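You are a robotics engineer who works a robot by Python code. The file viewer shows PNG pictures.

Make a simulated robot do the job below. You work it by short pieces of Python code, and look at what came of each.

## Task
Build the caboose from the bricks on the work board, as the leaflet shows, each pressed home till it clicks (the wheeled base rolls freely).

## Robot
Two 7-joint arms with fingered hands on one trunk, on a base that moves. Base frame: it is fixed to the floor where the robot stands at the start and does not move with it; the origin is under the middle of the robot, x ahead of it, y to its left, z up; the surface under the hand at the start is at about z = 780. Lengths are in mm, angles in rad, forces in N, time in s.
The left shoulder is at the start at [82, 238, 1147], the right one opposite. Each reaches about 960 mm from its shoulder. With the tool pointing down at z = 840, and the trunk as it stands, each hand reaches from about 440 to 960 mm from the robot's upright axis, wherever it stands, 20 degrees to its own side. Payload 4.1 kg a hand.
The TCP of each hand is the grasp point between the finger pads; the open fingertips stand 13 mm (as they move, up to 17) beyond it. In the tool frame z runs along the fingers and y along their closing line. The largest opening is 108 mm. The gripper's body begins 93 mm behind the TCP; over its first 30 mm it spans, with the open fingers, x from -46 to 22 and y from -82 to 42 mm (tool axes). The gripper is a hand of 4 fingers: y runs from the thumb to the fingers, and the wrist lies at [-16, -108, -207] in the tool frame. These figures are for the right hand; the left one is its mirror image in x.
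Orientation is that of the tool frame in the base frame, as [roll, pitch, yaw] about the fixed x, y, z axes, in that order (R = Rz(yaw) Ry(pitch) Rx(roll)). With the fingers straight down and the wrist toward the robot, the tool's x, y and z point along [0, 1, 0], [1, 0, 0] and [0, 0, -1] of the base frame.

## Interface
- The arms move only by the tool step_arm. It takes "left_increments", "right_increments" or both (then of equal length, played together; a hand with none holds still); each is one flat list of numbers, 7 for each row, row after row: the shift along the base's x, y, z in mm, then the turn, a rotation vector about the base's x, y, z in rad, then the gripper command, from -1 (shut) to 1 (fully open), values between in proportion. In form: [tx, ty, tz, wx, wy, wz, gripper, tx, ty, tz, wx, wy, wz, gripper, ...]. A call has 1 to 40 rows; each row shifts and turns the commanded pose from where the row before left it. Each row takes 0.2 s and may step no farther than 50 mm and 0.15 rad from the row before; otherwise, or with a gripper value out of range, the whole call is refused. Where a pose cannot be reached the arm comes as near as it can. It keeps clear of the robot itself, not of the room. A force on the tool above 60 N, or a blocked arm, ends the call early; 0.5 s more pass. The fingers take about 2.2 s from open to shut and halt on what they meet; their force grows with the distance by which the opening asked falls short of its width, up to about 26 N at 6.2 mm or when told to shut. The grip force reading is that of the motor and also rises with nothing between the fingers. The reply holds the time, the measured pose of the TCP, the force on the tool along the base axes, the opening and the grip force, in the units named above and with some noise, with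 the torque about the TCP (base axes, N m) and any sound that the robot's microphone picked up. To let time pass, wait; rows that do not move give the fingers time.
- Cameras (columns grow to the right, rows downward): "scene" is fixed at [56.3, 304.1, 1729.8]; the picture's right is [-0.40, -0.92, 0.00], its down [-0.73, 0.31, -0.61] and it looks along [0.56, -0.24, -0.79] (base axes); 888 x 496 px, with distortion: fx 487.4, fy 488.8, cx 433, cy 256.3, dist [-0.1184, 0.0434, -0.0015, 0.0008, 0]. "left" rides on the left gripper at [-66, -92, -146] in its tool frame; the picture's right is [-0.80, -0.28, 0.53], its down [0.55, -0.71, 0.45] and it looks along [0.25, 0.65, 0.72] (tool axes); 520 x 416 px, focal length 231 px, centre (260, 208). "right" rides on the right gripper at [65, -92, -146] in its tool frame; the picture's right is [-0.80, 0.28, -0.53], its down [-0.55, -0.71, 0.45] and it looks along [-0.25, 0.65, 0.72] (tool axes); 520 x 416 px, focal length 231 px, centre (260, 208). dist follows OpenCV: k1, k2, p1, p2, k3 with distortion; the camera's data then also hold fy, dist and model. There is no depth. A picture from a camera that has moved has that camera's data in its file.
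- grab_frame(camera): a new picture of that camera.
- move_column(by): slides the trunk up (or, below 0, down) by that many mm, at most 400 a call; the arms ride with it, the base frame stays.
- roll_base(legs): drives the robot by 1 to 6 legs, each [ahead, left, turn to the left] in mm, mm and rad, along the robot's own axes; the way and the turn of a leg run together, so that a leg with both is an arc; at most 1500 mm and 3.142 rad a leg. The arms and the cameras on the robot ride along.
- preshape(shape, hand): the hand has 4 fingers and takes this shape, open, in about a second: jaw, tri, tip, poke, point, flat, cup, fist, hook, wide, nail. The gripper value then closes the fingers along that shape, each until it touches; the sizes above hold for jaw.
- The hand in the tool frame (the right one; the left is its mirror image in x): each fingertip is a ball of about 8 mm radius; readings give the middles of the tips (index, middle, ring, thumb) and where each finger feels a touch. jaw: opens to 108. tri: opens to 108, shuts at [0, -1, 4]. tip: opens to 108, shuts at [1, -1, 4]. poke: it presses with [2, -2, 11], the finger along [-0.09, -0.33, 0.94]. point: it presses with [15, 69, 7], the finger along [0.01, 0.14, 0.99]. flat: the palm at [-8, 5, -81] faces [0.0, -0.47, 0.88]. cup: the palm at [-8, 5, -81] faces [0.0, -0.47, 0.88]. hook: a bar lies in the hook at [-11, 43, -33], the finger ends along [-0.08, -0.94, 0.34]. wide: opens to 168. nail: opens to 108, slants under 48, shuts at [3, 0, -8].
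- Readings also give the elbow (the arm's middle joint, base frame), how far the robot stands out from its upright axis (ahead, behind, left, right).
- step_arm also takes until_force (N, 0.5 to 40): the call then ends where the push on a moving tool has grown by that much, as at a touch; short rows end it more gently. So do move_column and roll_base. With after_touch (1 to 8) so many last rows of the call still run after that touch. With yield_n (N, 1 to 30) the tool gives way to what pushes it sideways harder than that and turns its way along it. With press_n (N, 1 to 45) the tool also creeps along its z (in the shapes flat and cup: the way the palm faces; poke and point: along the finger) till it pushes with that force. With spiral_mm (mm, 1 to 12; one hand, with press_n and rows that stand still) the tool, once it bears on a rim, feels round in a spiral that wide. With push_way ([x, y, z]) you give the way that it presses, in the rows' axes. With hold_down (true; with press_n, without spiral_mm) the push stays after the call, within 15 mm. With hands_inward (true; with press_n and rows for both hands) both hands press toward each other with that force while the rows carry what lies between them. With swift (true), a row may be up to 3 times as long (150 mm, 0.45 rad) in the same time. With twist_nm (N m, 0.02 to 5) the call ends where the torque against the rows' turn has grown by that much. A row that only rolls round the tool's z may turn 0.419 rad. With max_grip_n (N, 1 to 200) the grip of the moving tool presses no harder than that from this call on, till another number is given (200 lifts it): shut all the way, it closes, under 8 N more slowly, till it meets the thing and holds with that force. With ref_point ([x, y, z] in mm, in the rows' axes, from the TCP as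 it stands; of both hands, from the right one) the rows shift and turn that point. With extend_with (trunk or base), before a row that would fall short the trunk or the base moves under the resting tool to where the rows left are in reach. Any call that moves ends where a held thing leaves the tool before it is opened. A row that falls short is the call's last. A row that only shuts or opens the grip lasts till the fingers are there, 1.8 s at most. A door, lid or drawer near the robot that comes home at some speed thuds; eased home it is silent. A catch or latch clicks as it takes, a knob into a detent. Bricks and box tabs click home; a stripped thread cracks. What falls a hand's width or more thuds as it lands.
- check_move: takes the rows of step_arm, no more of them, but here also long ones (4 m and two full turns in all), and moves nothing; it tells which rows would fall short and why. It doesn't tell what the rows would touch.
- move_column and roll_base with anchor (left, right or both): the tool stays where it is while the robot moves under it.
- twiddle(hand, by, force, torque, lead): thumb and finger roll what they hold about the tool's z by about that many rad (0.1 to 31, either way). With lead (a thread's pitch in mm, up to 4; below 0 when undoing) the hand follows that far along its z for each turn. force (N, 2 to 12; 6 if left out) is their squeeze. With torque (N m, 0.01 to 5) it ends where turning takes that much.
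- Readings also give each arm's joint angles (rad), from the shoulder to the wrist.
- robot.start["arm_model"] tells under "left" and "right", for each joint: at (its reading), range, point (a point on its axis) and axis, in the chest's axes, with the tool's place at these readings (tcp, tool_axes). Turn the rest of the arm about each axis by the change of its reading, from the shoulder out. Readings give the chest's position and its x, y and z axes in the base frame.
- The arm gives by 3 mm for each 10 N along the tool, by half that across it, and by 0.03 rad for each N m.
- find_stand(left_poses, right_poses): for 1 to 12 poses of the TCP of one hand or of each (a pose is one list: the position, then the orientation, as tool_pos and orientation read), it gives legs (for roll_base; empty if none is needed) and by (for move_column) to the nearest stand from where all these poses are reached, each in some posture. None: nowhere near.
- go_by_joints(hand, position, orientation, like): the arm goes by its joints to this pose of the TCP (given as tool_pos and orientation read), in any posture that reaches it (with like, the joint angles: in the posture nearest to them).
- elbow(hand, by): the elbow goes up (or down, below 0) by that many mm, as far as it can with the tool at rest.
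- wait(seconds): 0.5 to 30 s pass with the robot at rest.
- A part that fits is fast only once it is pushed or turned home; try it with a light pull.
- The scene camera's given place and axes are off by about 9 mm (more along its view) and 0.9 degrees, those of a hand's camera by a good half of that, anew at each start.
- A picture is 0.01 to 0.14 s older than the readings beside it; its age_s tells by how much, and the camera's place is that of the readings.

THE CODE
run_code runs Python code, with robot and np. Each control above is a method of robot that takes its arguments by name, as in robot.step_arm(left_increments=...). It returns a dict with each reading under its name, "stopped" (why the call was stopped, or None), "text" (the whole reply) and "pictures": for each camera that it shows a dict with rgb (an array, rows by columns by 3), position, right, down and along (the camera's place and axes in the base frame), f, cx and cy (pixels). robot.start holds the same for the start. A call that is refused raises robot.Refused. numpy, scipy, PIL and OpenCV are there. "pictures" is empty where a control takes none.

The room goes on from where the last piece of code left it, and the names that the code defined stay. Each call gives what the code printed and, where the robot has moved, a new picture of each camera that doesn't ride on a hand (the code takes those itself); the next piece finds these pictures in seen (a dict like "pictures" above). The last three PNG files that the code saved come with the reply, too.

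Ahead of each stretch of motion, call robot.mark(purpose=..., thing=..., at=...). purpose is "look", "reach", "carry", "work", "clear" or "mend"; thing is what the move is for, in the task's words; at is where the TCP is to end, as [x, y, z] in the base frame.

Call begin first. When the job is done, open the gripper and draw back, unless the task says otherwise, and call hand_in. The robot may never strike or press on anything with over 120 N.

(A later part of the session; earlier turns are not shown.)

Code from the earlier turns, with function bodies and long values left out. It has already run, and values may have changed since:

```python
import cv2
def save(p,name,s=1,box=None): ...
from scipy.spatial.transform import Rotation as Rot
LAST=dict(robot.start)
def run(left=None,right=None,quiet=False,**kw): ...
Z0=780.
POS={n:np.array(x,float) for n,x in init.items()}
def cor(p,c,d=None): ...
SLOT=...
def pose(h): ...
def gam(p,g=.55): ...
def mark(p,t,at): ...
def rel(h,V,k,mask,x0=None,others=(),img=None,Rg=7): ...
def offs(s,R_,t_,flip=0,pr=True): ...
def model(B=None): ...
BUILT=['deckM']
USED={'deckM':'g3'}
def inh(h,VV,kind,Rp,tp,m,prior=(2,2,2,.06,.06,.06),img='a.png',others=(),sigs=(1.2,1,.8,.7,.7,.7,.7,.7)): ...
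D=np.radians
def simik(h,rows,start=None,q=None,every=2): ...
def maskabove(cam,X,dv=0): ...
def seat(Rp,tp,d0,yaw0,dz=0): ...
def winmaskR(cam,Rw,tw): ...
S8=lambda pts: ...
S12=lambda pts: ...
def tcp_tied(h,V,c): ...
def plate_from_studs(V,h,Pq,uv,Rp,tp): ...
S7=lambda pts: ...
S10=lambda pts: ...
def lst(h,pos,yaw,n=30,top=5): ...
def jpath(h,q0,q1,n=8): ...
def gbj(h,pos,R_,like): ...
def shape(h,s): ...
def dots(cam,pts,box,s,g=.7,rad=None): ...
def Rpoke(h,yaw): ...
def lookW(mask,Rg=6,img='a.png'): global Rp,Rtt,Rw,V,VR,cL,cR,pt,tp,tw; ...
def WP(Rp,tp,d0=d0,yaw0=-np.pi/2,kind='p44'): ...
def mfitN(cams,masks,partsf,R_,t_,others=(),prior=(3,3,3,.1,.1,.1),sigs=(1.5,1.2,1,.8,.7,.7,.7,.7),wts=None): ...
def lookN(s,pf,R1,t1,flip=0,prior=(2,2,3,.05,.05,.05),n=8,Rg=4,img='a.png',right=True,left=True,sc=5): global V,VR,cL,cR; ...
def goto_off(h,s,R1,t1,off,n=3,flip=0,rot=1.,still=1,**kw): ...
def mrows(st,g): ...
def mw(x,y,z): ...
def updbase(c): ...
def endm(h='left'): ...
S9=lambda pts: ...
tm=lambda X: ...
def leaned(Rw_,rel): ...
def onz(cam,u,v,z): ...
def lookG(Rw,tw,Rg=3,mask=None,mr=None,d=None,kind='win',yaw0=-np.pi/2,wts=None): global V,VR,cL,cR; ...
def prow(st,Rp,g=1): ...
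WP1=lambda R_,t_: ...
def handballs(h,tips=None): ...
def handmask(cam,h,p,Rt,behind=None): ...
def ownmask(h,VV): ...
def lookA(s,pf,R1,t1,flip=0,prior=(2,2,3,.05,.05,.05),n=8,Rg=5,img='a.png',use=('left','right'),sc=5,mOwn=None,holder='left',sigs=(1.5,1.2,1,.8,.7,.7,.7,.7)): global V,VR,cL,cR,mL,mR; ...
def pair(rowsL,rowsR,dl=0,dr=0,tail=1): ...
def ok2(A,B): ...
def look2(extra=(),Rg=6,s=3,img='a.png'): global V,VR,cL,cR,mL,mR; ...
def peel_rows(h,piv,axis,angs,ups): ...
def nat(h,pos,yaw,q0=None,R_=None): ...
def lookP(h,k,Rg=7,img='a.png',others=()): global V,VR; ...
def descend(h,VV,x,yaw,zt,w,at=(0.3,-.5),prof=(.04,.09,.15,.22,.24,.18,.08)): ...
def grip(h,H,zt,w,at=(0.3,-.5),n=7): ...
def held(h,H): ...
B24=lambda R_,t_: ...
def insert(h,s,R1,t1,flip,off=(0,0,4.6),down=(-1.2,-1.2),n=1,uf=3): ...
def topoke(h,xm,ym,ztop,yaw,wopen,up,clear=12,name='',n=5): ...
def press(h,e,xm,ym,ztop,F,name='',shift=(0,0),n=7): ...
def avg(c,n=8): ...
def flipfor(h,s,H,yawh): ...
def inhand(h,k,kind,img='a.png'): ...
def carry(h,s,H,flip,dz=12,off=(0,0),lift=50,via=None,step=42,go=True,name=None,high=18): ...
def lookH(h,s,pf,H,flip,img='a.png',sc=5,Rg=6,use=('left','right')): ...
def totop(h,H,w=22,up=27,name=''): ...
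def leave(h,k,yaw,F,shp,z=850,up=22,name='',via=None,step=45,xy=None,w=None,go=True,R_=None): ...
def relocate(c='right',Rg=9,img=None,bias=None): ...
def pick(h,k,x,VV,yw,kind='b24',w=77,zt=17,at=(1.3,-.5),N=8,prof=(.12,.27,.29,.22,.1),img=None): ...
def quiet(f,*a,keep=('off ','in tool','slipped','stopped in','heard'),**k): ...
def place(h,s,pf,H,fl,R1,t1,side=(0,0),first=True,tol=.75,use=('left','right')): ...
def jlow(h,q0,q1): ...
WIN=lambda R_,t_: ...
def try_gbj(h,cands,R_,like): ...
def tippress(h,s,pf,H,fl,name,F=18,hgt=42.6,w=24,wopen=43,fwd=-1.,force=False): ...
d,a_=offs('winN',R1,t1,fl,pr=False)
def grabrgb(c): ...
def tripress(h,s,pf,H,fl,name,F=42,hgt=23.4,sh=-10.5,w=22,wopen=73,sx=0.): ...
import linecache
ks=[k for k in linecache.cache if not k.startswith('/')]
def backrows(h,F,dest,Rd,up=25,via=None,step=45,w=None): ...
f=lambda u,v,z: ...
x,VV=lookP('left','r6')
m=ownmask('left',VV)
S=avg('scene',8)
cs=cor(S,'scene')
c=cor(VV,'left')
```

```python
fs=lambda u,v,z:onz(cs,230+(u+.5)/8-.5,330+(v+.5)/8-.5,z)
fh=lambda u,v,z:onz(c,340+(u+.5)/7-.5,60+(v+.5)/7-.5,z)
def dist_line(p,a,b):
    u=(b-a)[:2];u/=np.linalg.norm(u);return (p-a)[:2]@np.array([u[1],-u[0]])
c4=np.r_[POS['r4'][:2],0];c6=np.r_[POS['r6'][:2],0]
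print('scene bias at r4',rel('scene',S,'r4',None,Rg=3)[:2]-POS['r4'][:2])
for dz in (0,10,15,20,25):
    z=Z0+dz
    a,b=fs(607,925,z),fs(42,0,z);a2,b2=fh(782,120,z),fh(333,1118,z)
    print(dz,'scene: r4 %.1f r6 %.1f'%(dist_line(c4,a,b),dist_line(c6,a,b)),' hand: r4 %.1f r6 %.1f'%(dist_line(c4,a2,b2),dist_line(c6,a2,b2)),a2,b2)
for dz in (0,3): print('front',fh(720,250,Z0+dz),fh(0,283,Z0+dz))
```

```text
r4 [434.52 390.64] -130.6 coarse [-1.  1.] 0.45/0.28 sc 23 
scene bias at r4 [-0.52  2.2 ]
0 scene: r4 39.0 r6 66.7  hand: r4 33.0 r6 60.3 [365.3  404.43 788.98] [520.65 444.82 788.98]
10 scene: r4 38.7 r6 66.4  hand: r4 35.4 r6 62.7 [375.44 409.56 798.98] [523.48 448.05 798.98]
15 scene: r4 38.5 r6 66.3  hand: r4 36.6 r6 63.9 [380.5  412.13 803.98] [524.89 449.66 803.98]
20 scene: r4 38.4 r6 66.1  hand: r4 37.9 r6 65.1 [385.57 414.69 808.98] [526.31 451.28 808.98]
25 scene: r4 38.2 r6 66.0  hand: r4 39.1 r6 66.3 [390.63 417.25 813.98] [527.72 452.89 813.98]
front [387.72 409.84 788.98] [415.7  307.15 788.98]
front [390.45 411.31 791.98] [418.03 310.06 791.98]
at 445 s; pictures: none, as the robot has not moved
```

```python
H,R1,t1=quiet(pick,'left','r6',x,VV,x[2],'b24',img='a.png',keep=('in tool','left pos','touch'))
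quiet(relocate,'right',img='b.png',keep=('base',));print(POS['base'])
fl=flipfor('left','L3',H,D(6))
rows=carry('left','L3',H,fl,dz=13,off=(-8,0),lift=60,name='red 2x4 brick, third layer left',high=14,go=False)
```

```text
r6 [611.53 408.16] -112.1 coarse [2. 1.] 0.50/0.29 sc 22 in tool [ 1.98 -0.95 19.85]
  world [611.81 406.73 787.1 ] [  -0.06   -0.4  -112.23] in tool [ 2.78  0.27 21.73] tilt about tool x,y [-0.27 -0.08]
  left pos [612.0, 408.3, 807.5] ori [-3.141, -0.002, -0.385] F [-0.1, 0.4, 0.6] T [-0.02, 0.04, 0.01] w 59.5 gf 8.4
   left_touch : [[-9.8, 30.7, 5.3], [9.2, 30.9, 4.3], None, [3.5, -32.2, 2.7]]
   r6 [611.03 406.14] -112.4 coarse [-1. -2.] 0.41/0.26 sc 19 in tool [ 0.63  0.56 17.59]
  world [610.69 405.32 788.24] [  -0.75   -1.05 -112.94] in tool [ 0.62  1.44 18.32] tilt about tool x,y [-1.01 -0.94]
  base [685.01   0.85] -84.2
  base [684.92   0.72] -84.2
[684.22  -1.08  -1.47]
yaw -112.0 -> 7.0 rows 22 ok True
  end q [ 1.3   0.69 -1.36  2.08  0.76 -1.62  1.76] margin 0.39 max step 0.31
at 448 s; pictures: scene, a.png, b.png
```

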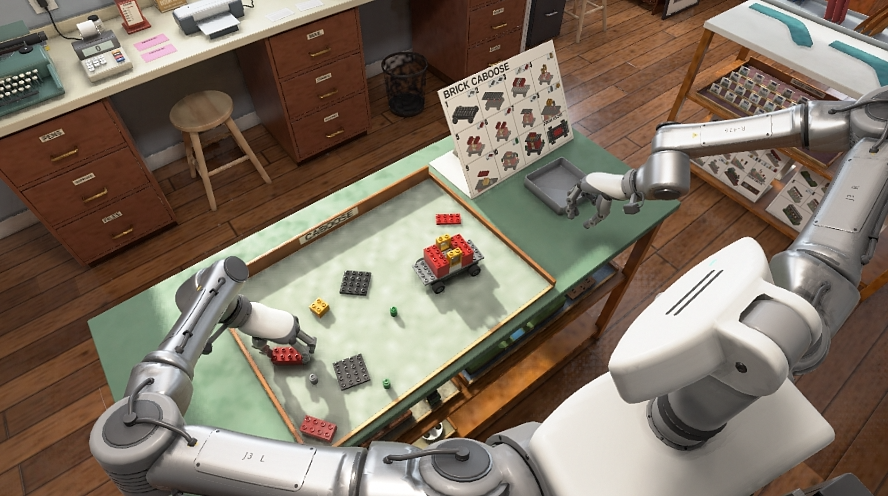

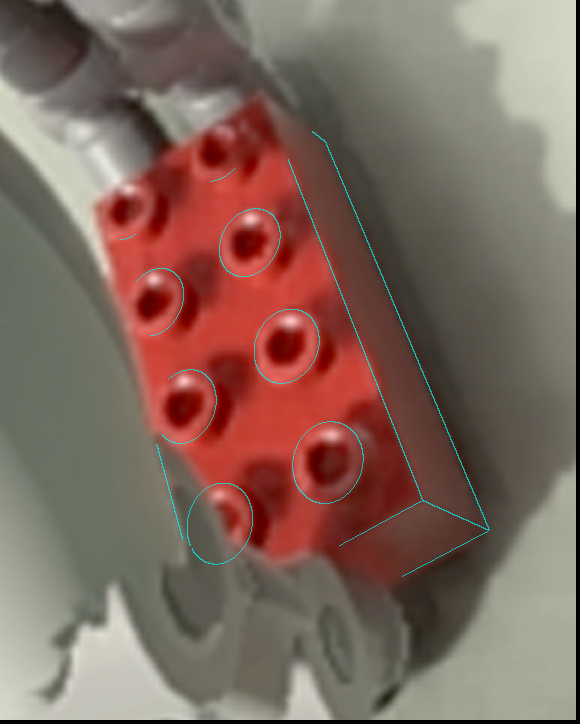

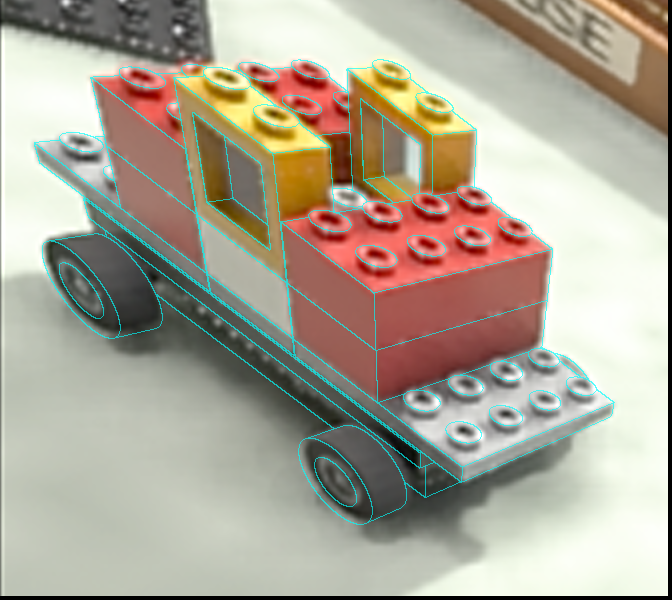

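```python
rows=quiet(carry,'left','L3',H,fl,dz=12,off=(-8,0),lift=60,name='red 2x4 brick, third layer left',high=14,keep=('left pos','touch'))
R1,t1,H=quiet(lookH,'left','L3',B24,H,fl,sc=4)
d,a=offs('L3',R1,t1,fl,pr=False);assert abs(d[0]+8)<4 and abs(d[1])<4 and d[2]>8
R1,t1,H=place('left','L3',B24,H,fl,R1,t1,side=(-1,0))
```

```text
left pos [619.8, 363.7, 872.5] ori [-3.133, 0.005, -0.135] F [0.2, 0.8, -0.6] T [-0.04, -0.01, 0.01] w 33.5 gf 0.1
Traceback (most recent call last):
  File "code288", line 3, in <module>
    R1,t1,H=quiet(lookH,'left','L3',B24,H,fl,sc=4)
            ~~~~~^^^^^^^^^^^^^^^^^^^^^^^^^^^^^^^^^
  File "code251", line 4, in quiet
    with contextlib.redirect_stdout(b): out=f(*a,**k)
                                            ~^^^^^^^^
  File "code242", line 19, in lookH
    ct=tie(h,VV,model(),m,others=pf(R1,t1),Rg=Rg);x,cc=ct['tie'];Q=Rot.from_rotvec(x[3:6]).as_matrix();R1,t1=Q.T@R1,cc+Q.T@(t1-cc-x[:3])
  File "code100", line 17, in tie
    x=f['x'];Q=Rot.from_rotvec(x[3:6]).as_matrix();q=dict(cam)
      ~^^^^^
TypeError: 'NoneType' object is not subscriptable
at 450 s; pictures: scene
```

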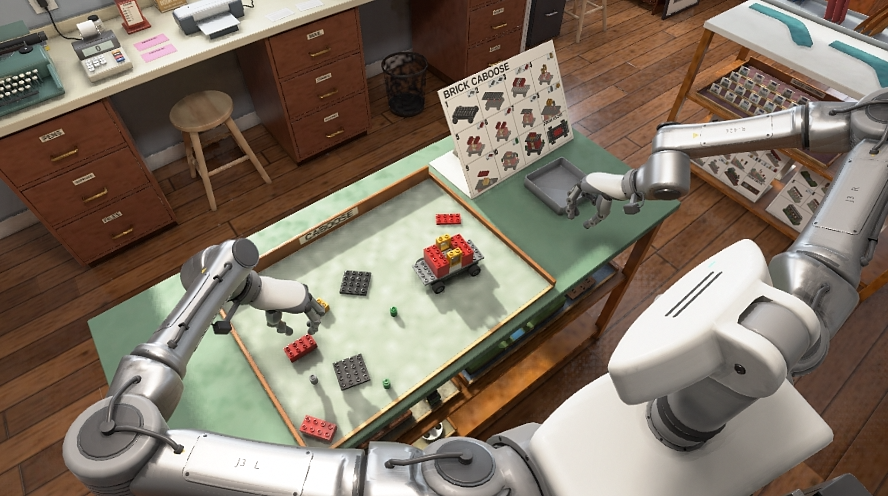

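```python
print(LAST['text'][:1500])
print(np.round(rows[:8],3))
VV=avg('left',8);S=avg('scene',8);save(gam(VV,.8),'l.png',2)
save(cv2.resize(S['rgb'][300:440,240:380],None,fx=7,fy=7,interpolation=cv2.INTER_CUBIC),'a.png')
```

```text
time: 449.8
left_tool_pos: [619.8, 363.7, 872.5]
left_orientation: [-3.133, 0.005, -0.135]
left_wrist_force: [0.2, 0.8, -0.6]
left_ft_torque: [-0.04, -0.01, 0.01]
left_grip_width: 33.5
left_grip_force: 0.1
left_shape: tri
left_fingertips: [[-10.5, 24.2, 4.4], [8.8, 25.2, 4.1], [26.3, -8.0, -59.4], [2.6, -24.0, 2.7]]
left_joint angles: [1.143, 1.41, -1.244, 1.751, 2.253, -1.15, -1.316]
left_elbow: [336.4, 568.0, 1180.7]
right_tool_pos: [611.1, -292.9, 922.3]
right_orientation: [3.058, -0.113, 1.861]
right_wrist_force: [-0.1, 0.4, 0.2]
right_ft_torque: [0.0, 0.02, -0.03]
right_grip_width: 23.6
right_grip_force: 0.1
right_shape: tri
right_fingertips: [[8.8, 19.6, 4.4], [-9.1, 18.2, 5.5], [-26.0, -8.1, -59.6], [-0.3, -19.1, 3.6]]
right_joint angles: [1.934, 1.522, -2.227, 2.046, -1.899, 0.358, -2.265]
right_elbow: [304.0, -555.7, 1308.3]
left joints allow a turn about the tool's z of: [2.269, -0.873]
trunk travel left (down, up): [-650.0, 290.0]
robot x, y, heading: [61.3, 2.4, -0.007]
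stands out: [638.0, 289.0, 649.0, 639.0]
chest position: [66.8, 1.5, 1142.4]
chest axes: [[1.0, -0.0017, -0.0041], [0.0017, 1.0, -0.0008], [0.0041, 0.0008, 1.0]]
stopped in row 6 (left hand): the held thing left the tool; the commanded pose is now the measured one
[[  0.     0.     7.     0.     0.     0.    -1.  ]
 [  0.77  -4.12  23.16   0.     0.     0.    -1.  ]
 [  1.99 -10.73  20.24   0.     0.     0.06  -1.  ]
 [  3.24 -17.44  11.74   0.     0.     0.13  -1.  ]
 [  3.66 -19.71   7.05   0.     0.     0.13  -1.  ]
 [  3.66 -19.71   7.05   0.     0.     0.13  -1.  ]
 [  3.66 -19.71   7.05   0.     0.     0.13  -1.  ]
 [  3.66 -19.71   7.05   0.     0.     0.13  -1.  ]]
at 451 s; pictures: l.png, a.png
```

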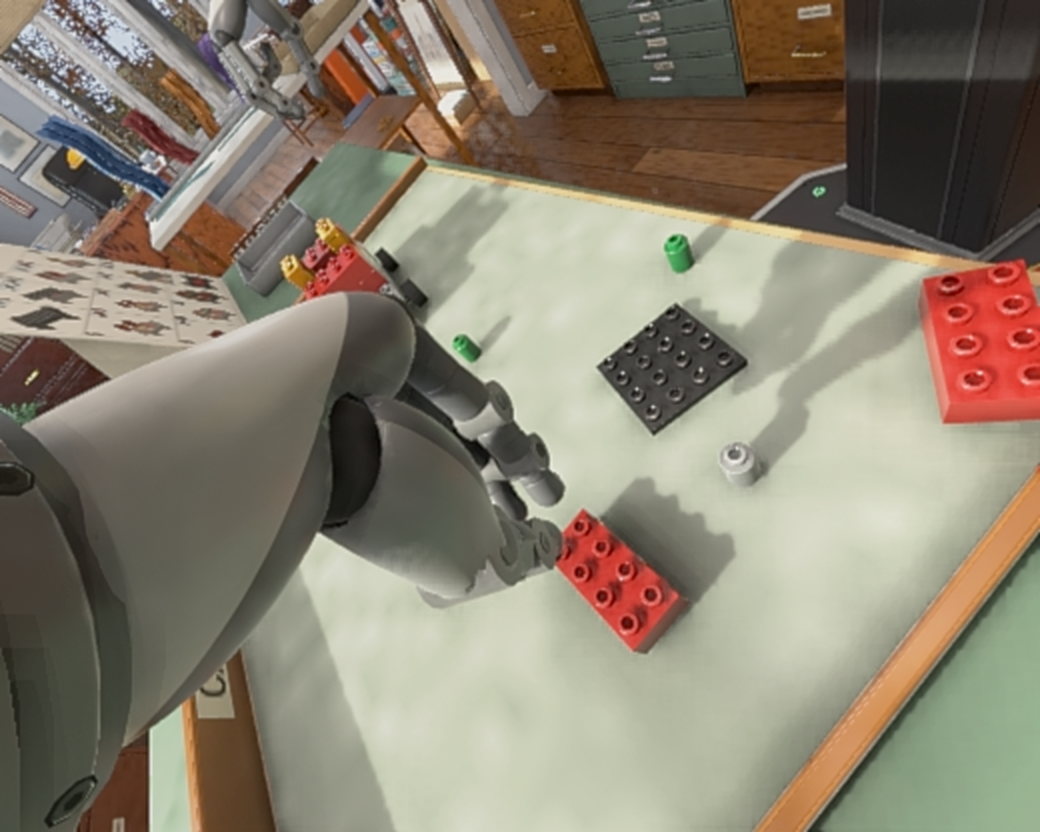

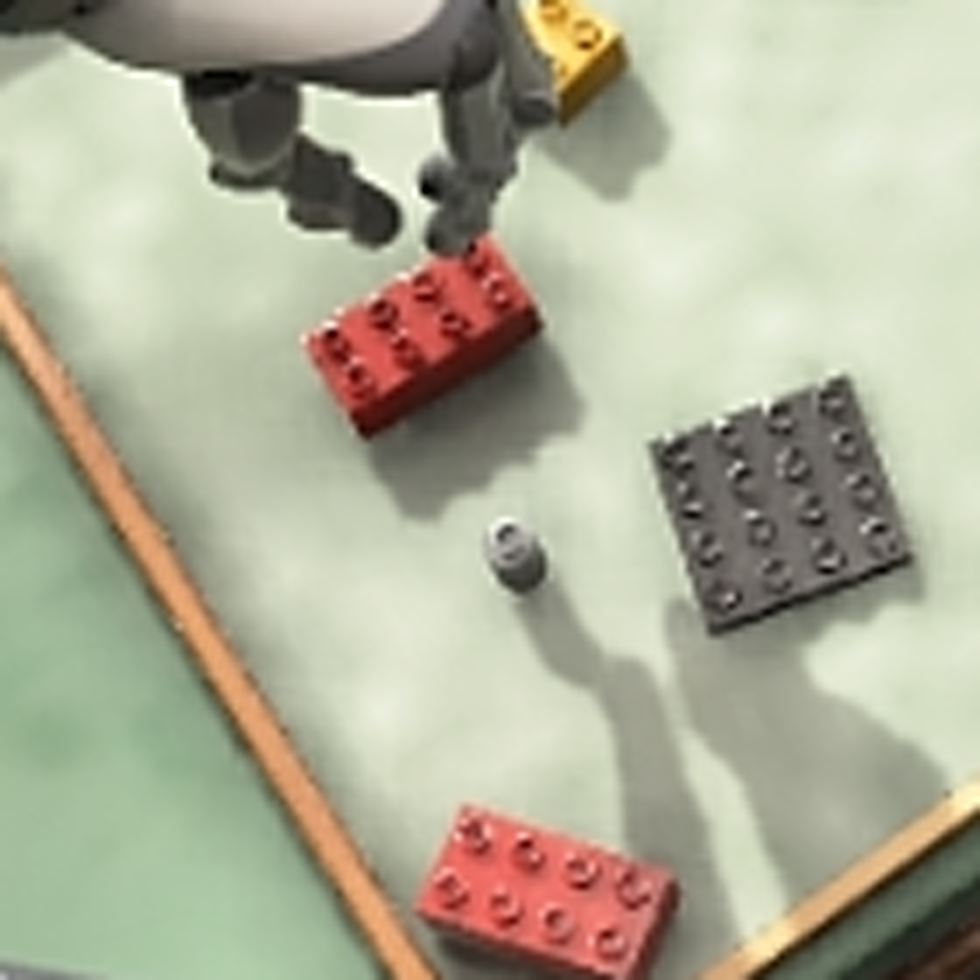

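```python
c=cor(VV,'left');pa=onz(c,583/2,510/2,Z0+19.2);pb=onz(c,680/2,597/2,Z0+19.2);pc=onz(c,634/2,640/2,Z0+19.2)
ctr=(pa+pc)/2;yw=np.arctan2(*(pa-pb)[1::-1]);print(pa,pb,pc,ctr,np.degrees(yw))
POS['r6']=np.r_[ctr[:2],yw];x,VV=lookP('left','r6',Rg=5)
p,Rt=pose('left');print(p,np.degrees(np.arctan2(Rt[1,1],Rt[0,1])))
```

```text
[612.42 344.18 808.18] [596.91 404.59 808.18] [623.96 408.01 808.18] [618.19 376.09 808.18] -75.59309130335333
   r6 [619.74 376.46] -76.1 coarse [-1.  1.] 0.50/0.16 sc 24 in tool [ -1.11 -12.72  82.67]
[619.5  362.75 871.5 ] -97.91239867919387
at 451 s; pictures: a.png
```

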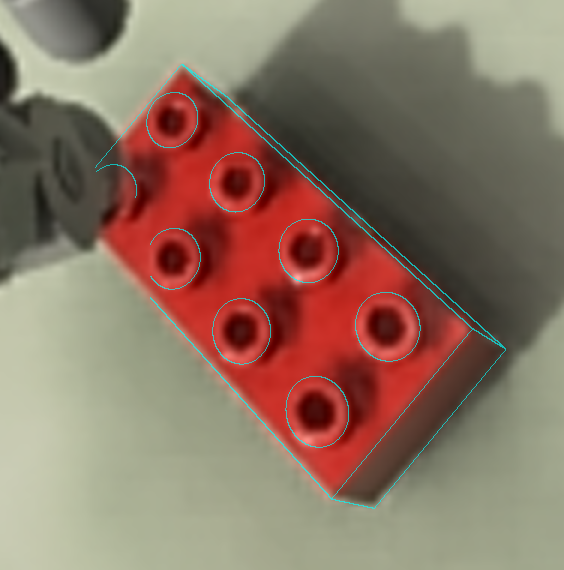

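```python
def pick(h,k,x,VV,yw,kind='b24',w=77,zt=15.5,at=(1.3,-.5),N=8,prof=(.12,.27,.29,.22,.1),img=None,at0=None):
    r=run(**{h:descend(h,VV,x,yw,zt+1.5,w,at=at if at0 is None else at0,prof=prof)},max_grip_n=12,quiet=True);print('  down at',r[h+'_tool_pos'],r[h+'_wrist_force'],r.get(h+'_touch'))
    H,R1,t1=inhand(h,k,kind,img=None)
    assert abs(H[1][1])<5 and abs(H[1][0])<7,'off centre'
    r=grip(h,H,zt,w-4,at=at,n=N)
    return inhand(h,k,kind,img=img)
mark('mend','red 2x4 brick',np.r_[x[:2],805])
H,R1,t1=quiet(pick,'left','r6',x,VV,x[2],'b24',img='a.png',prof=(.03,.05,.09,.15,.22,.22,.16,.08),keep=('in tool','left pos','touch','down at'))
print(LAST['left_fingertips'])
```

```text
down at [619.7, 376.4, 807.9] [-0.9, 0.4, -0.1] None
   r6 [619.43 376.09] -76.2 coarse [0. 0.] 0.49/0.22 sc 21 in tool [ 1.6  -0.53 17.32]
  world [620.4  375.33 787.47] [  0.28  -0.19 -76.29] in tool [ 2.36  0.44 18.84] tilt about tool x,y [-0.14  0.09]
  left pos [620.7, 375.4, 804.9] ori [3.138, -0.003, 0.237] F [-0.3, -0.7, 2.3] T [-0.07, -0.06, 0.03] w 63.2 gf 8.0
   left_touch : [None, [12.5, 36.1, 11.0], None, [3.7, -32.0, 2.5]]
   r6 [620.5  374.84] -76.1 coarse [-2. -1.] 0.41/0.19 sc 18 in tool [ 0.43  0.06 15.18]
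  world [620.13 374.73 788.93] [ -0.86   0.02 -76.25] in tool [ 0.05  0.07 15.23] tilt about tool x,y [ 0.24 -1.04]
[[-10.3, 39.8, 4.0], [8.8, 38.2, 4.1], [27.7, -7.6, -59.7], [4.8, -40.4, 2.1]]
at 455 s; pictures: scene, a.png
```

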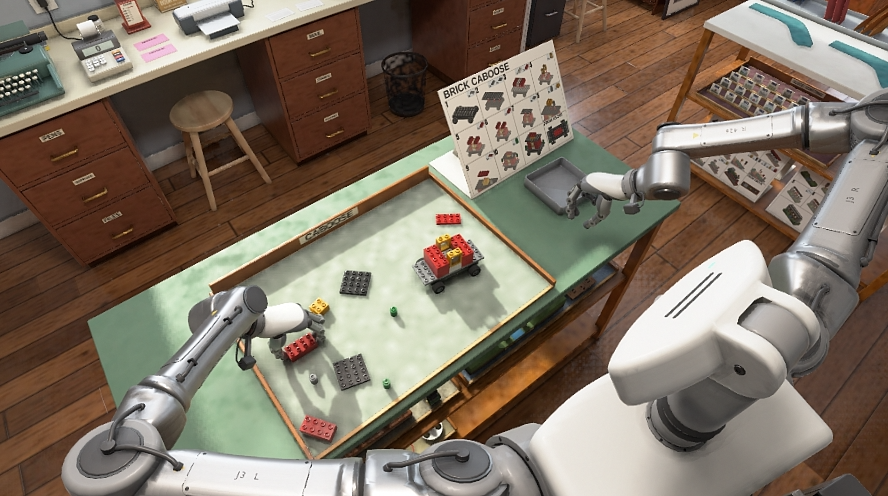

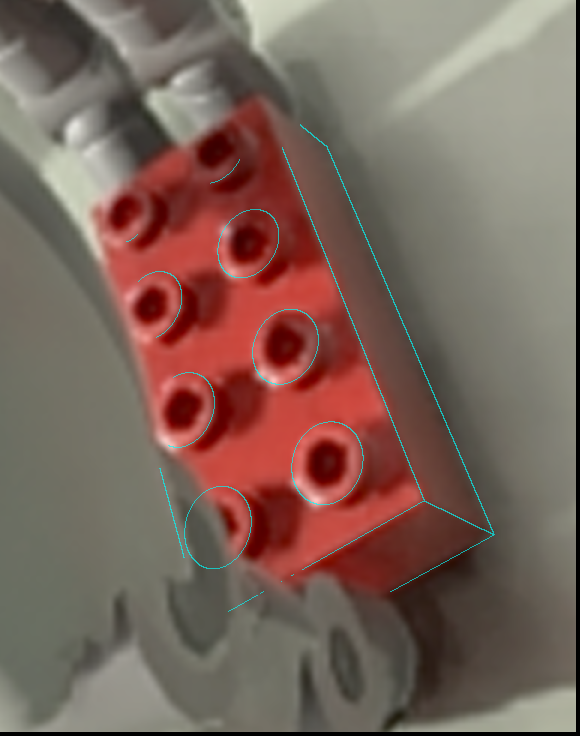

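```python
mark('carry','red 2x4 brick, third layer left',mw(-32,0,44.8+16))
r=run(left=[[0,0,1.2,0,0,0,-1],[0,0,.3,0,0,0,-1],[0,0,3,0,0,0,-1],[0,0,5,0,0,0,-1]],max_grip_n=8);print(r['left_fingertips'])
VV=avg('left',6);Rh,th=held('left',H);H,R1,t1=inh('left',VV,'b24',Rh,th,ownmask('left',VV),prior=(2,2,3,.04,.04,.04),img='a.png')
```

```text
t 456.0 stopped: None
  left pos [620.5, 376.2, 812.1] ori [-3.141, -0.001, 0.238] F [-0.9, 0.6, 0.1] T [-0.01, 0.01, 0.0] w 59.3 gf 7.9
   left_touch : [[-8.9, 32.0, 4.8], [8.6, 32.4, 4.2], None, [4.0, -32.3, 2.8]]
   left joints allow a turn about the tool's z of : [2.618, -0.349]
[[-8.7, 38.0, 3.7], [9.1, 37.3, 4.6], [26.8, -6.3, -69.5], [4.4, -38.6, 2.9]]
  mfit d [ 0.03 -1.05 -0.26 -0.94  1.15 -0.23] sd [0.2  0.19 0.22 0.32 0.36 0.2 ] sc [19] last 0.1
  world [620.42 373.79 797.75] [ -2.1   -0.41 -76.3 ] in tool [-0.18  1.09 15.49] tilt about tool x,y [-0.39 -2.38]
at 456 s; pictures: scene, a.png
```

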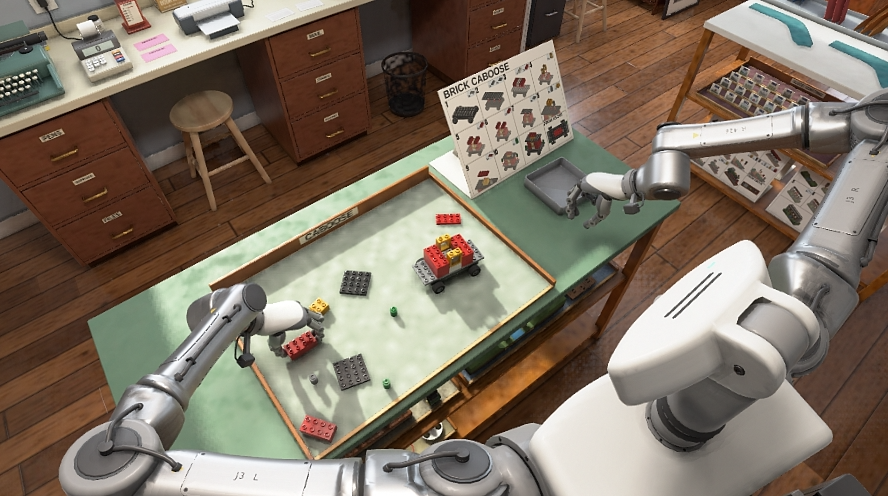

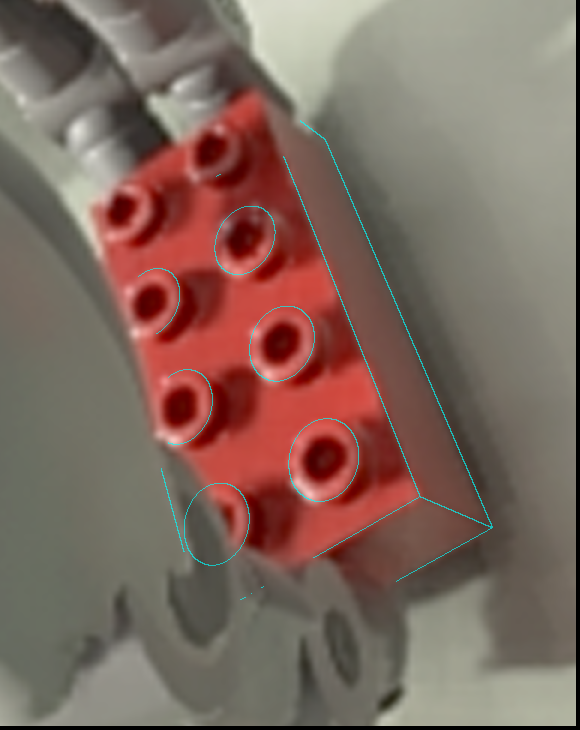

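```python
fl=flipfor('left','L3',H,D(6))
rows=quiet(carry,'left','L3',H,fl,dz=12,off=(-8,0),lift=48,name='red 2x4 brick, third layer left',high=14,keep=('left pos','touch','stopped'))
assert not LAST.get('stopped'),LAST.get('stopped')
R1,t1,H=quiet(lookH,'left','L3',B24,H,fl,sc=4)
```

```text
left pos [680.1, 39.1, 892.9] ori [-3.136, -0.039, 1.674] F [0.6, 0.5, 0.2] T [0.03, 0.03, -0.02] w 59.3 gf 8.2
   left_touch : [[-10.0, 31.6, 3.9], [9.1, 32.3, 4.4], None, [3.5, -32.5, 3.0]]
  off L3 model xyz [-7.81 -1.76 10.89] rot deg [-0.88  0.78  0.62]
  in tool [ 0.3   0.66 15.97] was [-0.18  1.09 15.49]
at 461 s; pictures: scene, a.png
```

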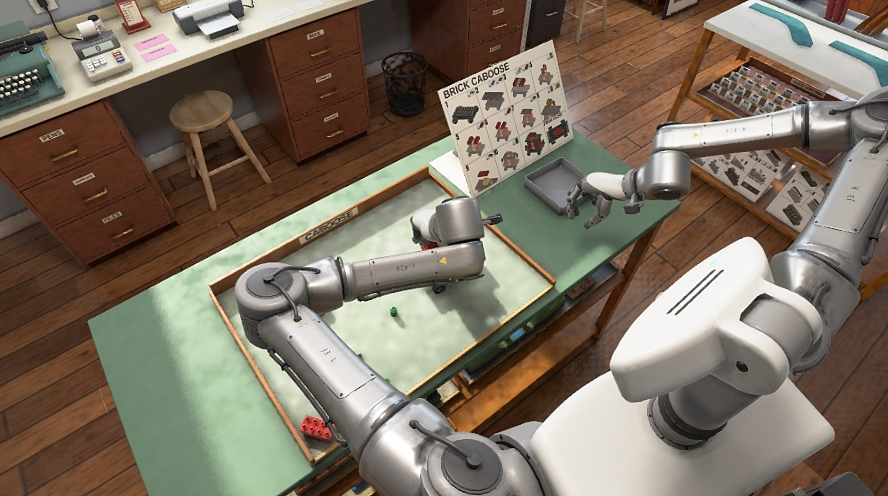

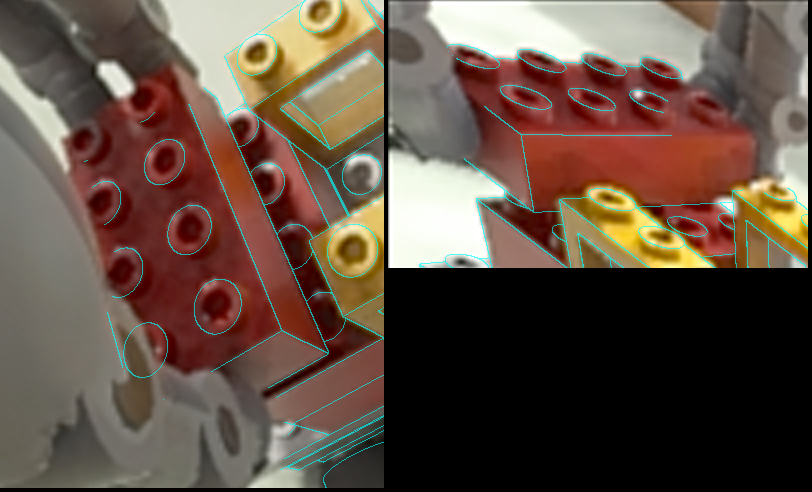

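```python
R1,t1,H=place('left','L3',B24,H,fl,R1,t1,side=(-1,0))
```

```text
off L3 model xyz [-2.18  0.1   7.37] rot deg [0.1  0.23 0.03]
  in tool [ 0.33  0.86 16.18] was [ 0.3   0.66 15.97]
   F [-0.3, -0.1, -0.3]
  off L3 model xyz [ 0.2  -0.32  6.04] rot deg [-0.09  0.01 -0.06]
  in tool [ 0.17  0.63 15.97] was [ 0.33  0.86 16.18]
   stopped in row 3 (left hand) : the force on the tool changed by as much as was asked; the commanded pose now lies on the row's 
   F [0.6, -0.3, 0.6]
  off L3 model xyz [-0.03  0.19  3.06] rot deg [ 0.05 -0.83 -0.01]
  in tool [ 0.08  0.93 15.93] was [ 0.17  0.63 15.97]
in the lead-in
at 465 s; pictures: scene, a.png
```

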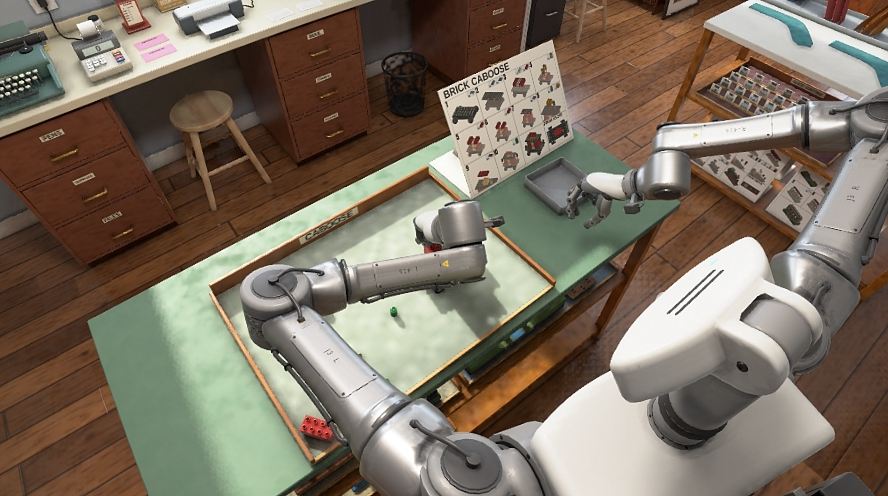

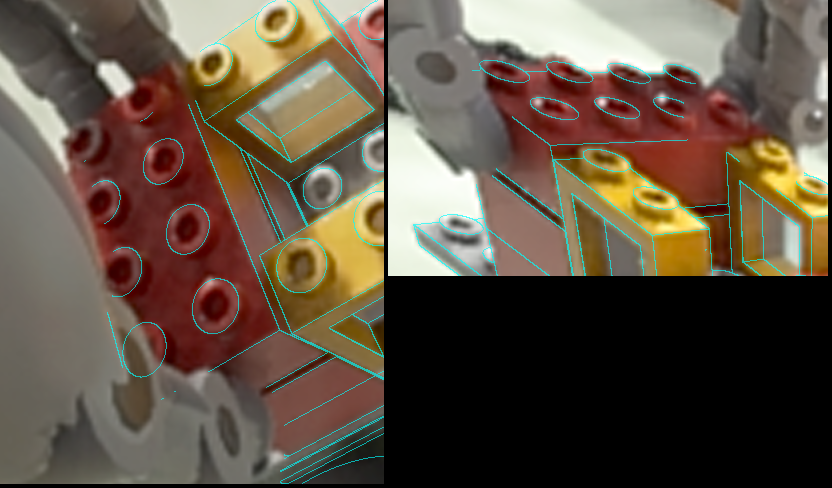

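```python
r=tripress('left','L3',B24,H,fl,'red 2x4 brick, third layer left',sx=0)
```

```text
off L3 model xyz [ 0.   -0.27  3.31] rot deg [-0.61 -0.17  0.14]
  fingers at [-29.8  11.7  84.2] w 28.4 [[-20.0, 11.3, 84.0], [-39.6, 12.1, 84.5], [-55.5, -16.6, 148.9], [-31.7, -31.3, 85.6]]
  F [1.3, -0.4, 42.8] T [-0.18, -0.74, 0.05] heard click None
  off L3 model xyz [ 0.31 -0.38 -0.23] rot deg [-0.48 -1.15  0.12]
at 469 s; pictures: scene, a.png
```

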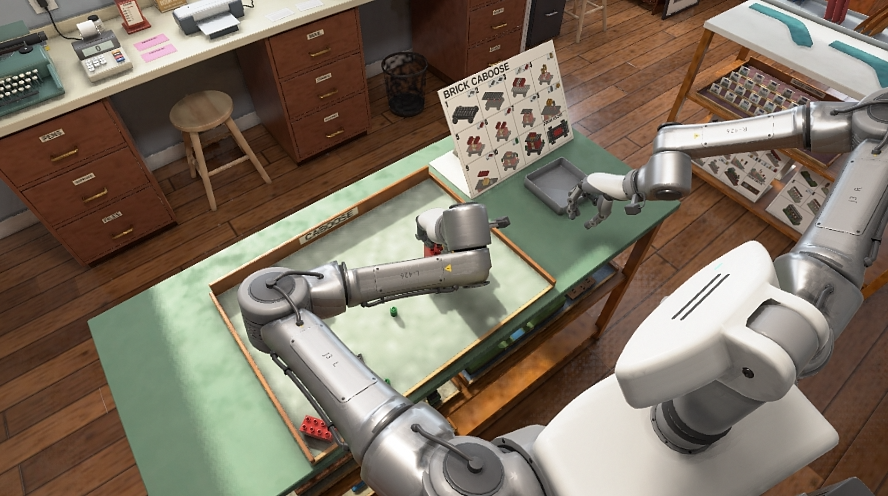

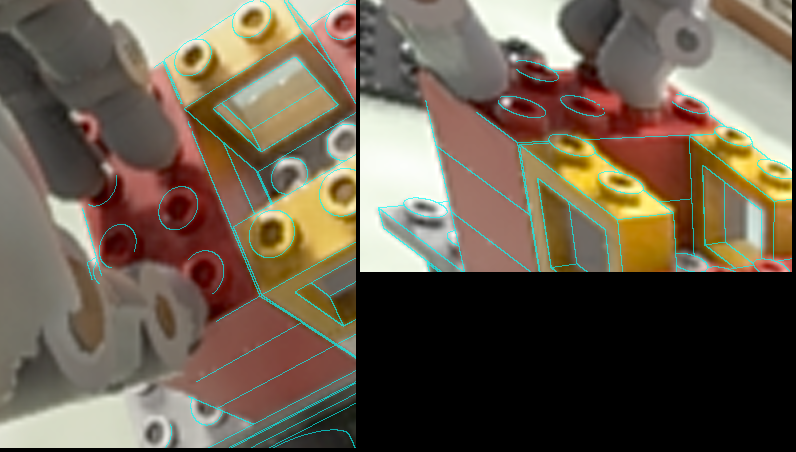

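```python
BUILT.append('L3');USED['L3']='r6'
rows=leave('left','r4',POS['r4'][2],42,'tri',z=850,up=25,w=78,via=(610,270,905),go=False)
p,Rt=pose('left');simik('left',rows,start=(p-[0,0,23],Rt),every=2);
```

```text
rows 21 ok True
  end q [ 1.04  1.67 -1.33  2.17  2.24 -1.24 -1.77] margin 0.34 max step 0.38
0 [ 1.31  0.69 -1.43  2.11  0.67 -1.61  1.82] 0.0 el [ 505.  369. 1110.]
2 [ 1.33  0.75 -1.39  2.17  0.73 -1.61  1.78] 0.0 el [ 501.  385. 1130.]
4 [ 1.27  0.96 -1.38  2.27  0.69 -1.35  1.51] 0.0 el [ 460.  458. 1141.]
6 [ 1.22  1.18 -1.39  2.32  0.74 -1.03  1.19] 0.0 el [ 405.  520. 1159.]
8 [ 1.22  1.36 -1.44  2.31  0.95 -0.72  0.76] 0.0 el [ 352.  557. 1190.]
10 [ 1.27  1.49 -1.47  2.26  1.45 -0.57  0.08] 0.0 el [ 316.  574. 1218.]
12 [ 1.21  1.55 -1.38  2.19  1.92 -0.67 -0.58] 0.0 el [ 292.  584. 1221.]
14 [ 1.15  1.59 -1.32  2.16  2.16 -0.83 -1.02] 0.0 el [ 276.  590. 1220.]
16 [ 1.1   1.62 -1.31  2.14  2.26 -1.   -1.34] 0.0 el [ 264.  594. 1220.]
18 [ 1.07  1.65 -1.32  2.15  2.27 -1.15 -1.6 ] 0.0 el [ 253.  597. 1221.]
20 [ 1.04  1.67 -1.33  2.17  2.24 -1.24 -1.77] 0.0 el [ 245.  599. 1221.]
  end q [ 1.04  1.67 -1.33  2.17  2.24 -1.24 -1.77] margin 0.34 max step 0.38
at 469 s; pictures: scene
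```

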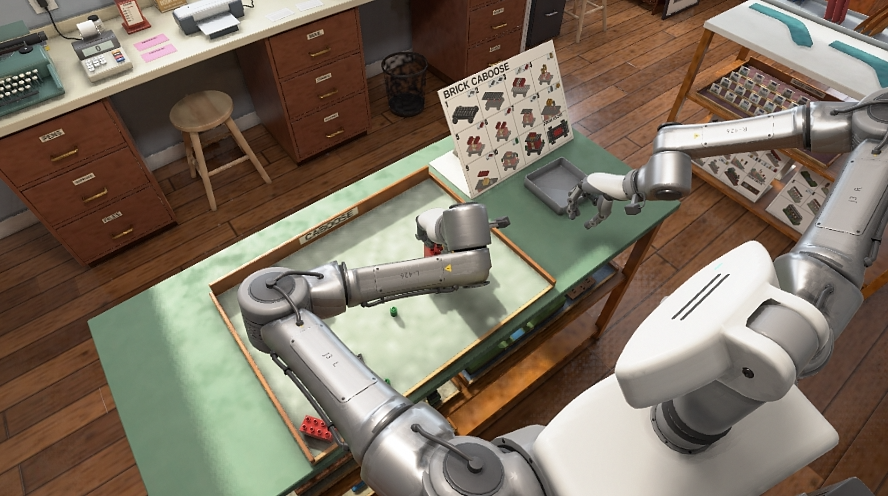

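```python
leave('left','r4',POS['r4'][2],42,'tri',z=848,up=25,w=76,via=(610,270,905),name='red 2x4 brick')
x,VV=lookP('left','r4')
save(gam(VV,.8),'l.png',4,(170,150,400,400))
quiet(relocate,'right',img='b.png',keep=('base',));print(POS['base'],LAST['left_fingertips'])
```

```text
rows 21 ok True
  end q [ 1.04  1.66 -1.33  2.17  2.24 -1.24 -1.77] margin 0.34 max step 0.38
t 474.7 stopped: None
  left pos [432.3, 391.5, 847.7] ori [-3.101, -0.015, -0.71] F [-0.7, 0.8, 0.1] T [0.01, -0.01, 0.0] w 76.5 gf 0.2
   left joints allow a turn about the tool's z of : [1.745, -1.222]
  q [1.105, 1.698, -1.407, 2.224, 2.194, -1.189, -1.761]
   r4 [434.67 388.9 ] -130.2 coarse [1. 0.] 0.36/0.22 sc 20 in tool [ 2.19  3.24 59.34]
  base [684.76   1.9 ] -84.2
  base [684.67   1.72] -84.3
[683.97  -0.08  -1.47] [[-10.0, 46.1, 4.7], [9.1, 45.7, 3.5], [27.4, -6.6, -59.3], [5.2, -45.4, 3.0]]
at 475 s; pictures: scene, a.png, l.png, b.png
```

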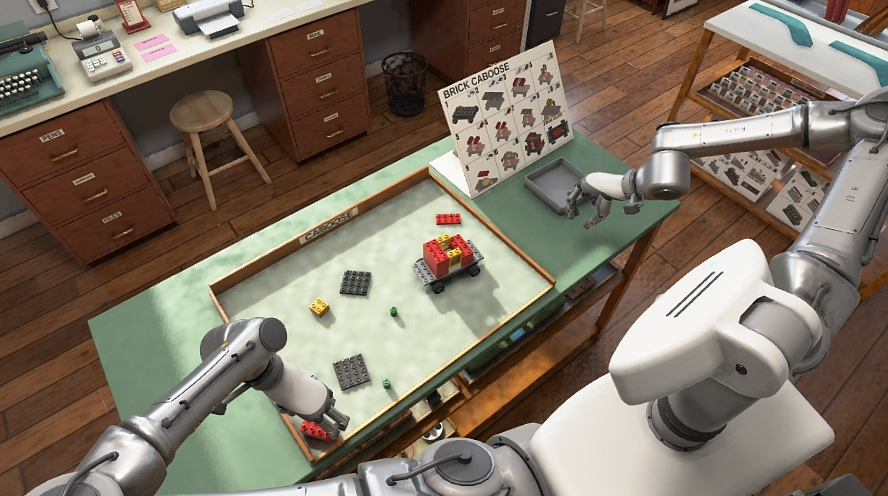

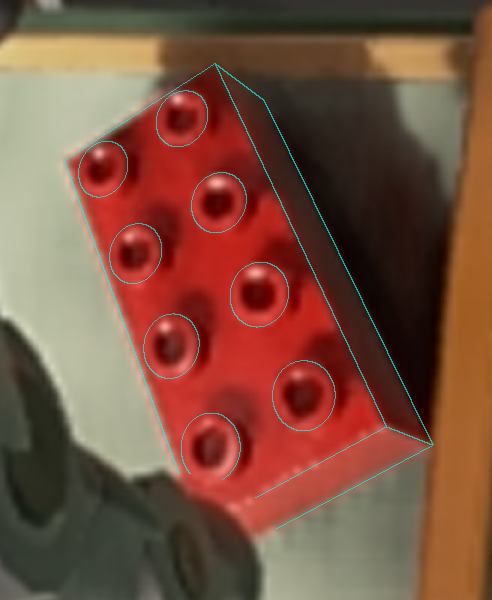

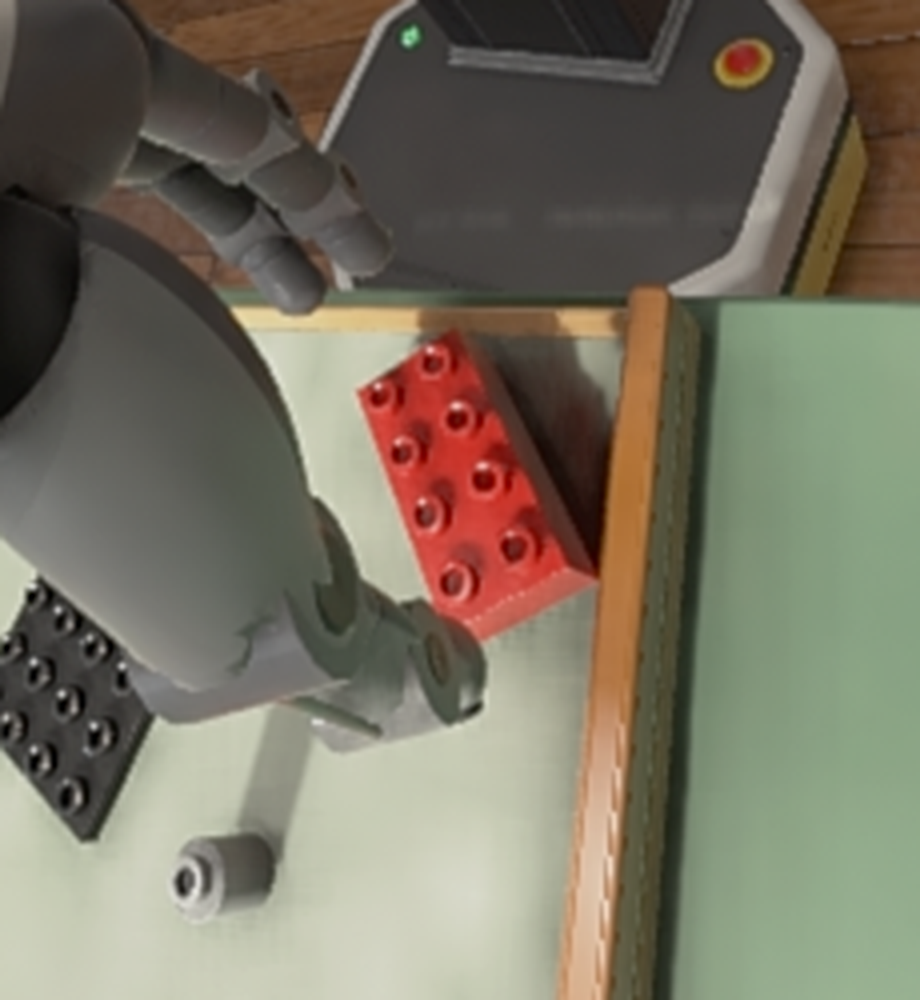

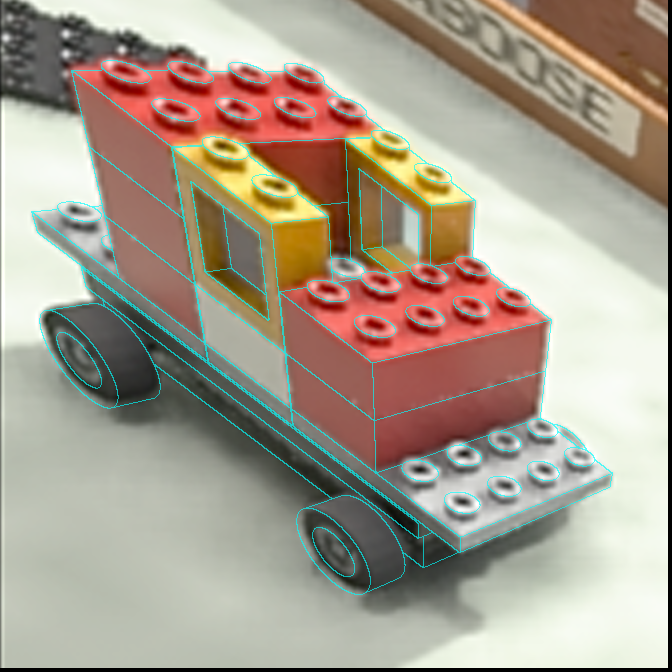

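```python
H,R1,t1=quiet(pick,'left','r4',x,VV,x[2],'b24',img='a.png',w=75,zt=16.2,at=(.8,-.5),at0=(.3,-1.),prof=(.1,.22,.26,.2,.14,.08),keep=('in tool','left pos','touch','down at'))
print(LAST['left_fingertips'])
```

```text
down at [436.6, 387.9, 808.1] [-0.1, 0.4, -0.1] None
   r4 [433.69 389.68] -130.2 coarse [1. 0.] 0.40/0.27 sc 18 in tool [-2.   -0.83 16.87]
  world [433.3  388.73 787.42] [  -0.8    -0.13 -130.36] in tool [-1.69  0.16 18.42] tilt about tool x,y [-0.3  -0.71]
  left pos [432.0, 390.4, 805.9] ori [-3.137, 0.003, -0.704] F [-0.9, -0.6, -0.4] T [-0.02, 0.0, 0.0] w 59.5 gf 8.2
   left_touch : [[-9.7, 32.4, 5.3], [9.3, 31.9, 4.4], None, [3.5, -32.3, 3.3]]
   r4 [433.26 389.24] -130.2 coarse [0. 0.] 0.31/0.21 sc 19 in tool [ 1.27  0.31 15.48]
  world [432.88 388.51 787.57] [  -1.06   -0.02 -130.3 ] in tool [ 1.46  1.12 16.88] tilt about tool x,y [-0.18 -0.99]
[[-9.2, 38.0, 5.3], [9.2, 37.8, 4.5], [27.5, -7.8, -63.1], [4.6, -37.6, 3.3]]
at 478 s; pictures: scene, a.png
```

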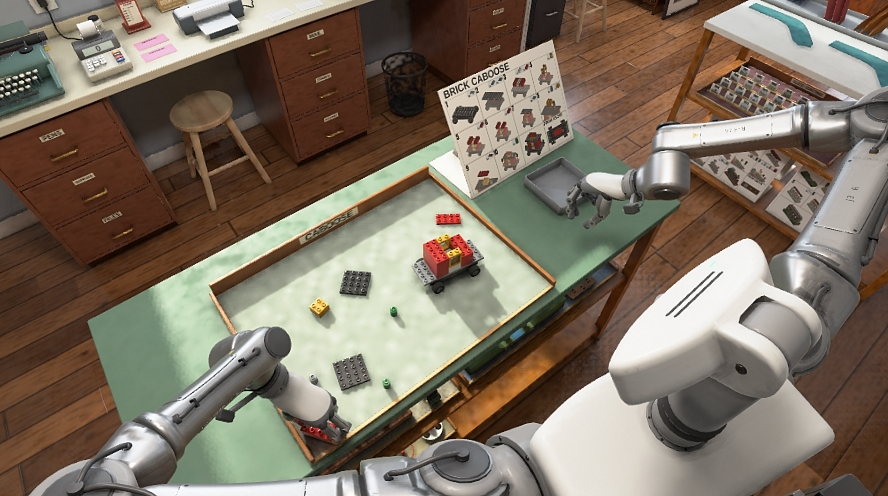

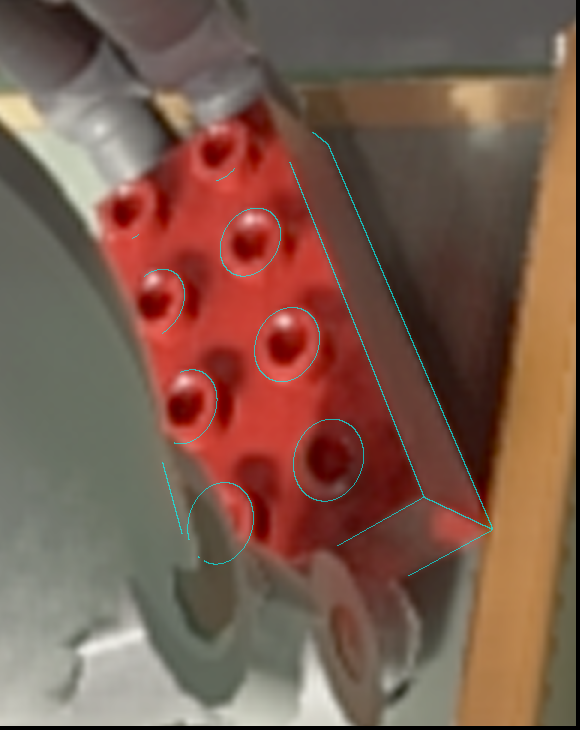

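```python
DIM={'p44':(32,32,6.4),'p24':(32,16,6.4),'b24':(32,16,19.2),'b22':(16,16,19.2),'win':(16,8,38.4),'rnd':(8,8,19.2)}
def boxes():
    out=[(-64,64,-48,48,-32,0)]
    for s in BUILT:
        k,sx,sy,sz,sa=SLOT[s];a,b,hh=DIM[k]
        if sa==90: a,b=b,a
        out.append((sx-a,sx+a,sy-b,sy+b,sz,sz+hh+3.2))
    return np.array(out,float)
def boxdist(X):
    B_=boxes();X=np.atleast_2d(X);lo=B_[:,0::2];hi=B_[:,1::2]
    return np.linalg.norm(np.maximum(np.maximum(lo[None]-X[:,None],X[:,None]-hi[None]),0),axis=2).min(1)
def clear(h,rows,H=None,kind=None,start=None,extra=None):
    p,Rt=pose(h) if start is None else start;out=[]
    pts=np.zeros((0,3))
    if H is not None:
        a,b,hh=DIM[kind];pts=np.array([[i*a,j*b,0] for i in np.linspace(-1,1,7) for j in np.linspace(-1,1,7)])@H[0].T+H[1]
    if extra is not None: pts=np.vstack([pts,extra])
    hb=handballs(h);cb=np.array([c for c,_ in hb]);rb=np.array([r_ for _,r_ in hb])
    for w in rows:
        m=[]
        for f in (.33,.66,1):
            pp=p+w[:3]*f;RR=Rot.from_rotvec(w[3:6]*f).as_matrix()@Rt
            d1=boxdist(tm(pts@RR.T+pp)).min() if len(pts) else 99;d2=(boxdist(tm(cb@RR.T+pp))-rb).min();m.append((d1,d2))
        p,Rt=pp,RR;out.append(np.min(m,0))
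    out=np.array(out).round().astype(int);print('  clearance piece',out[:,0].tolist());print('  clearance hand ',out[:,1].tolist())
fl=flipfor('left','R3',H,D(6))
rows=carry('left','R3',H,fl,dz=13,off=(11,0),lift=60,via=(600,250,935),name='red 2x4 brick, third layer right',high=34,go=False)
clear('left',rows,H,'b24')
```

```text
yaw -130.0 -> 6.0 rows 25 ok True
  end q [ 1.4   0.51 -1.42  1.92  0.79 -1.61  1.82] margin 0.40 max step 0.33
  clearance piece [355, 350, 336, 314, 291, 268, 247, 228, 211, 197, 184, 166, 143, 118, 90, 62, 38, 26, 26, 25, 21, 8, 6, 9, 10]
  clearance hand  [332, 331, 322, 303, 283, 259, 236, 216, 198, 183, 171, 157, 133, 107, 82, 59, 38, 28, 28, 27, 24, 13, 9, 10, 11]
at 478 s; pictures: scene
```

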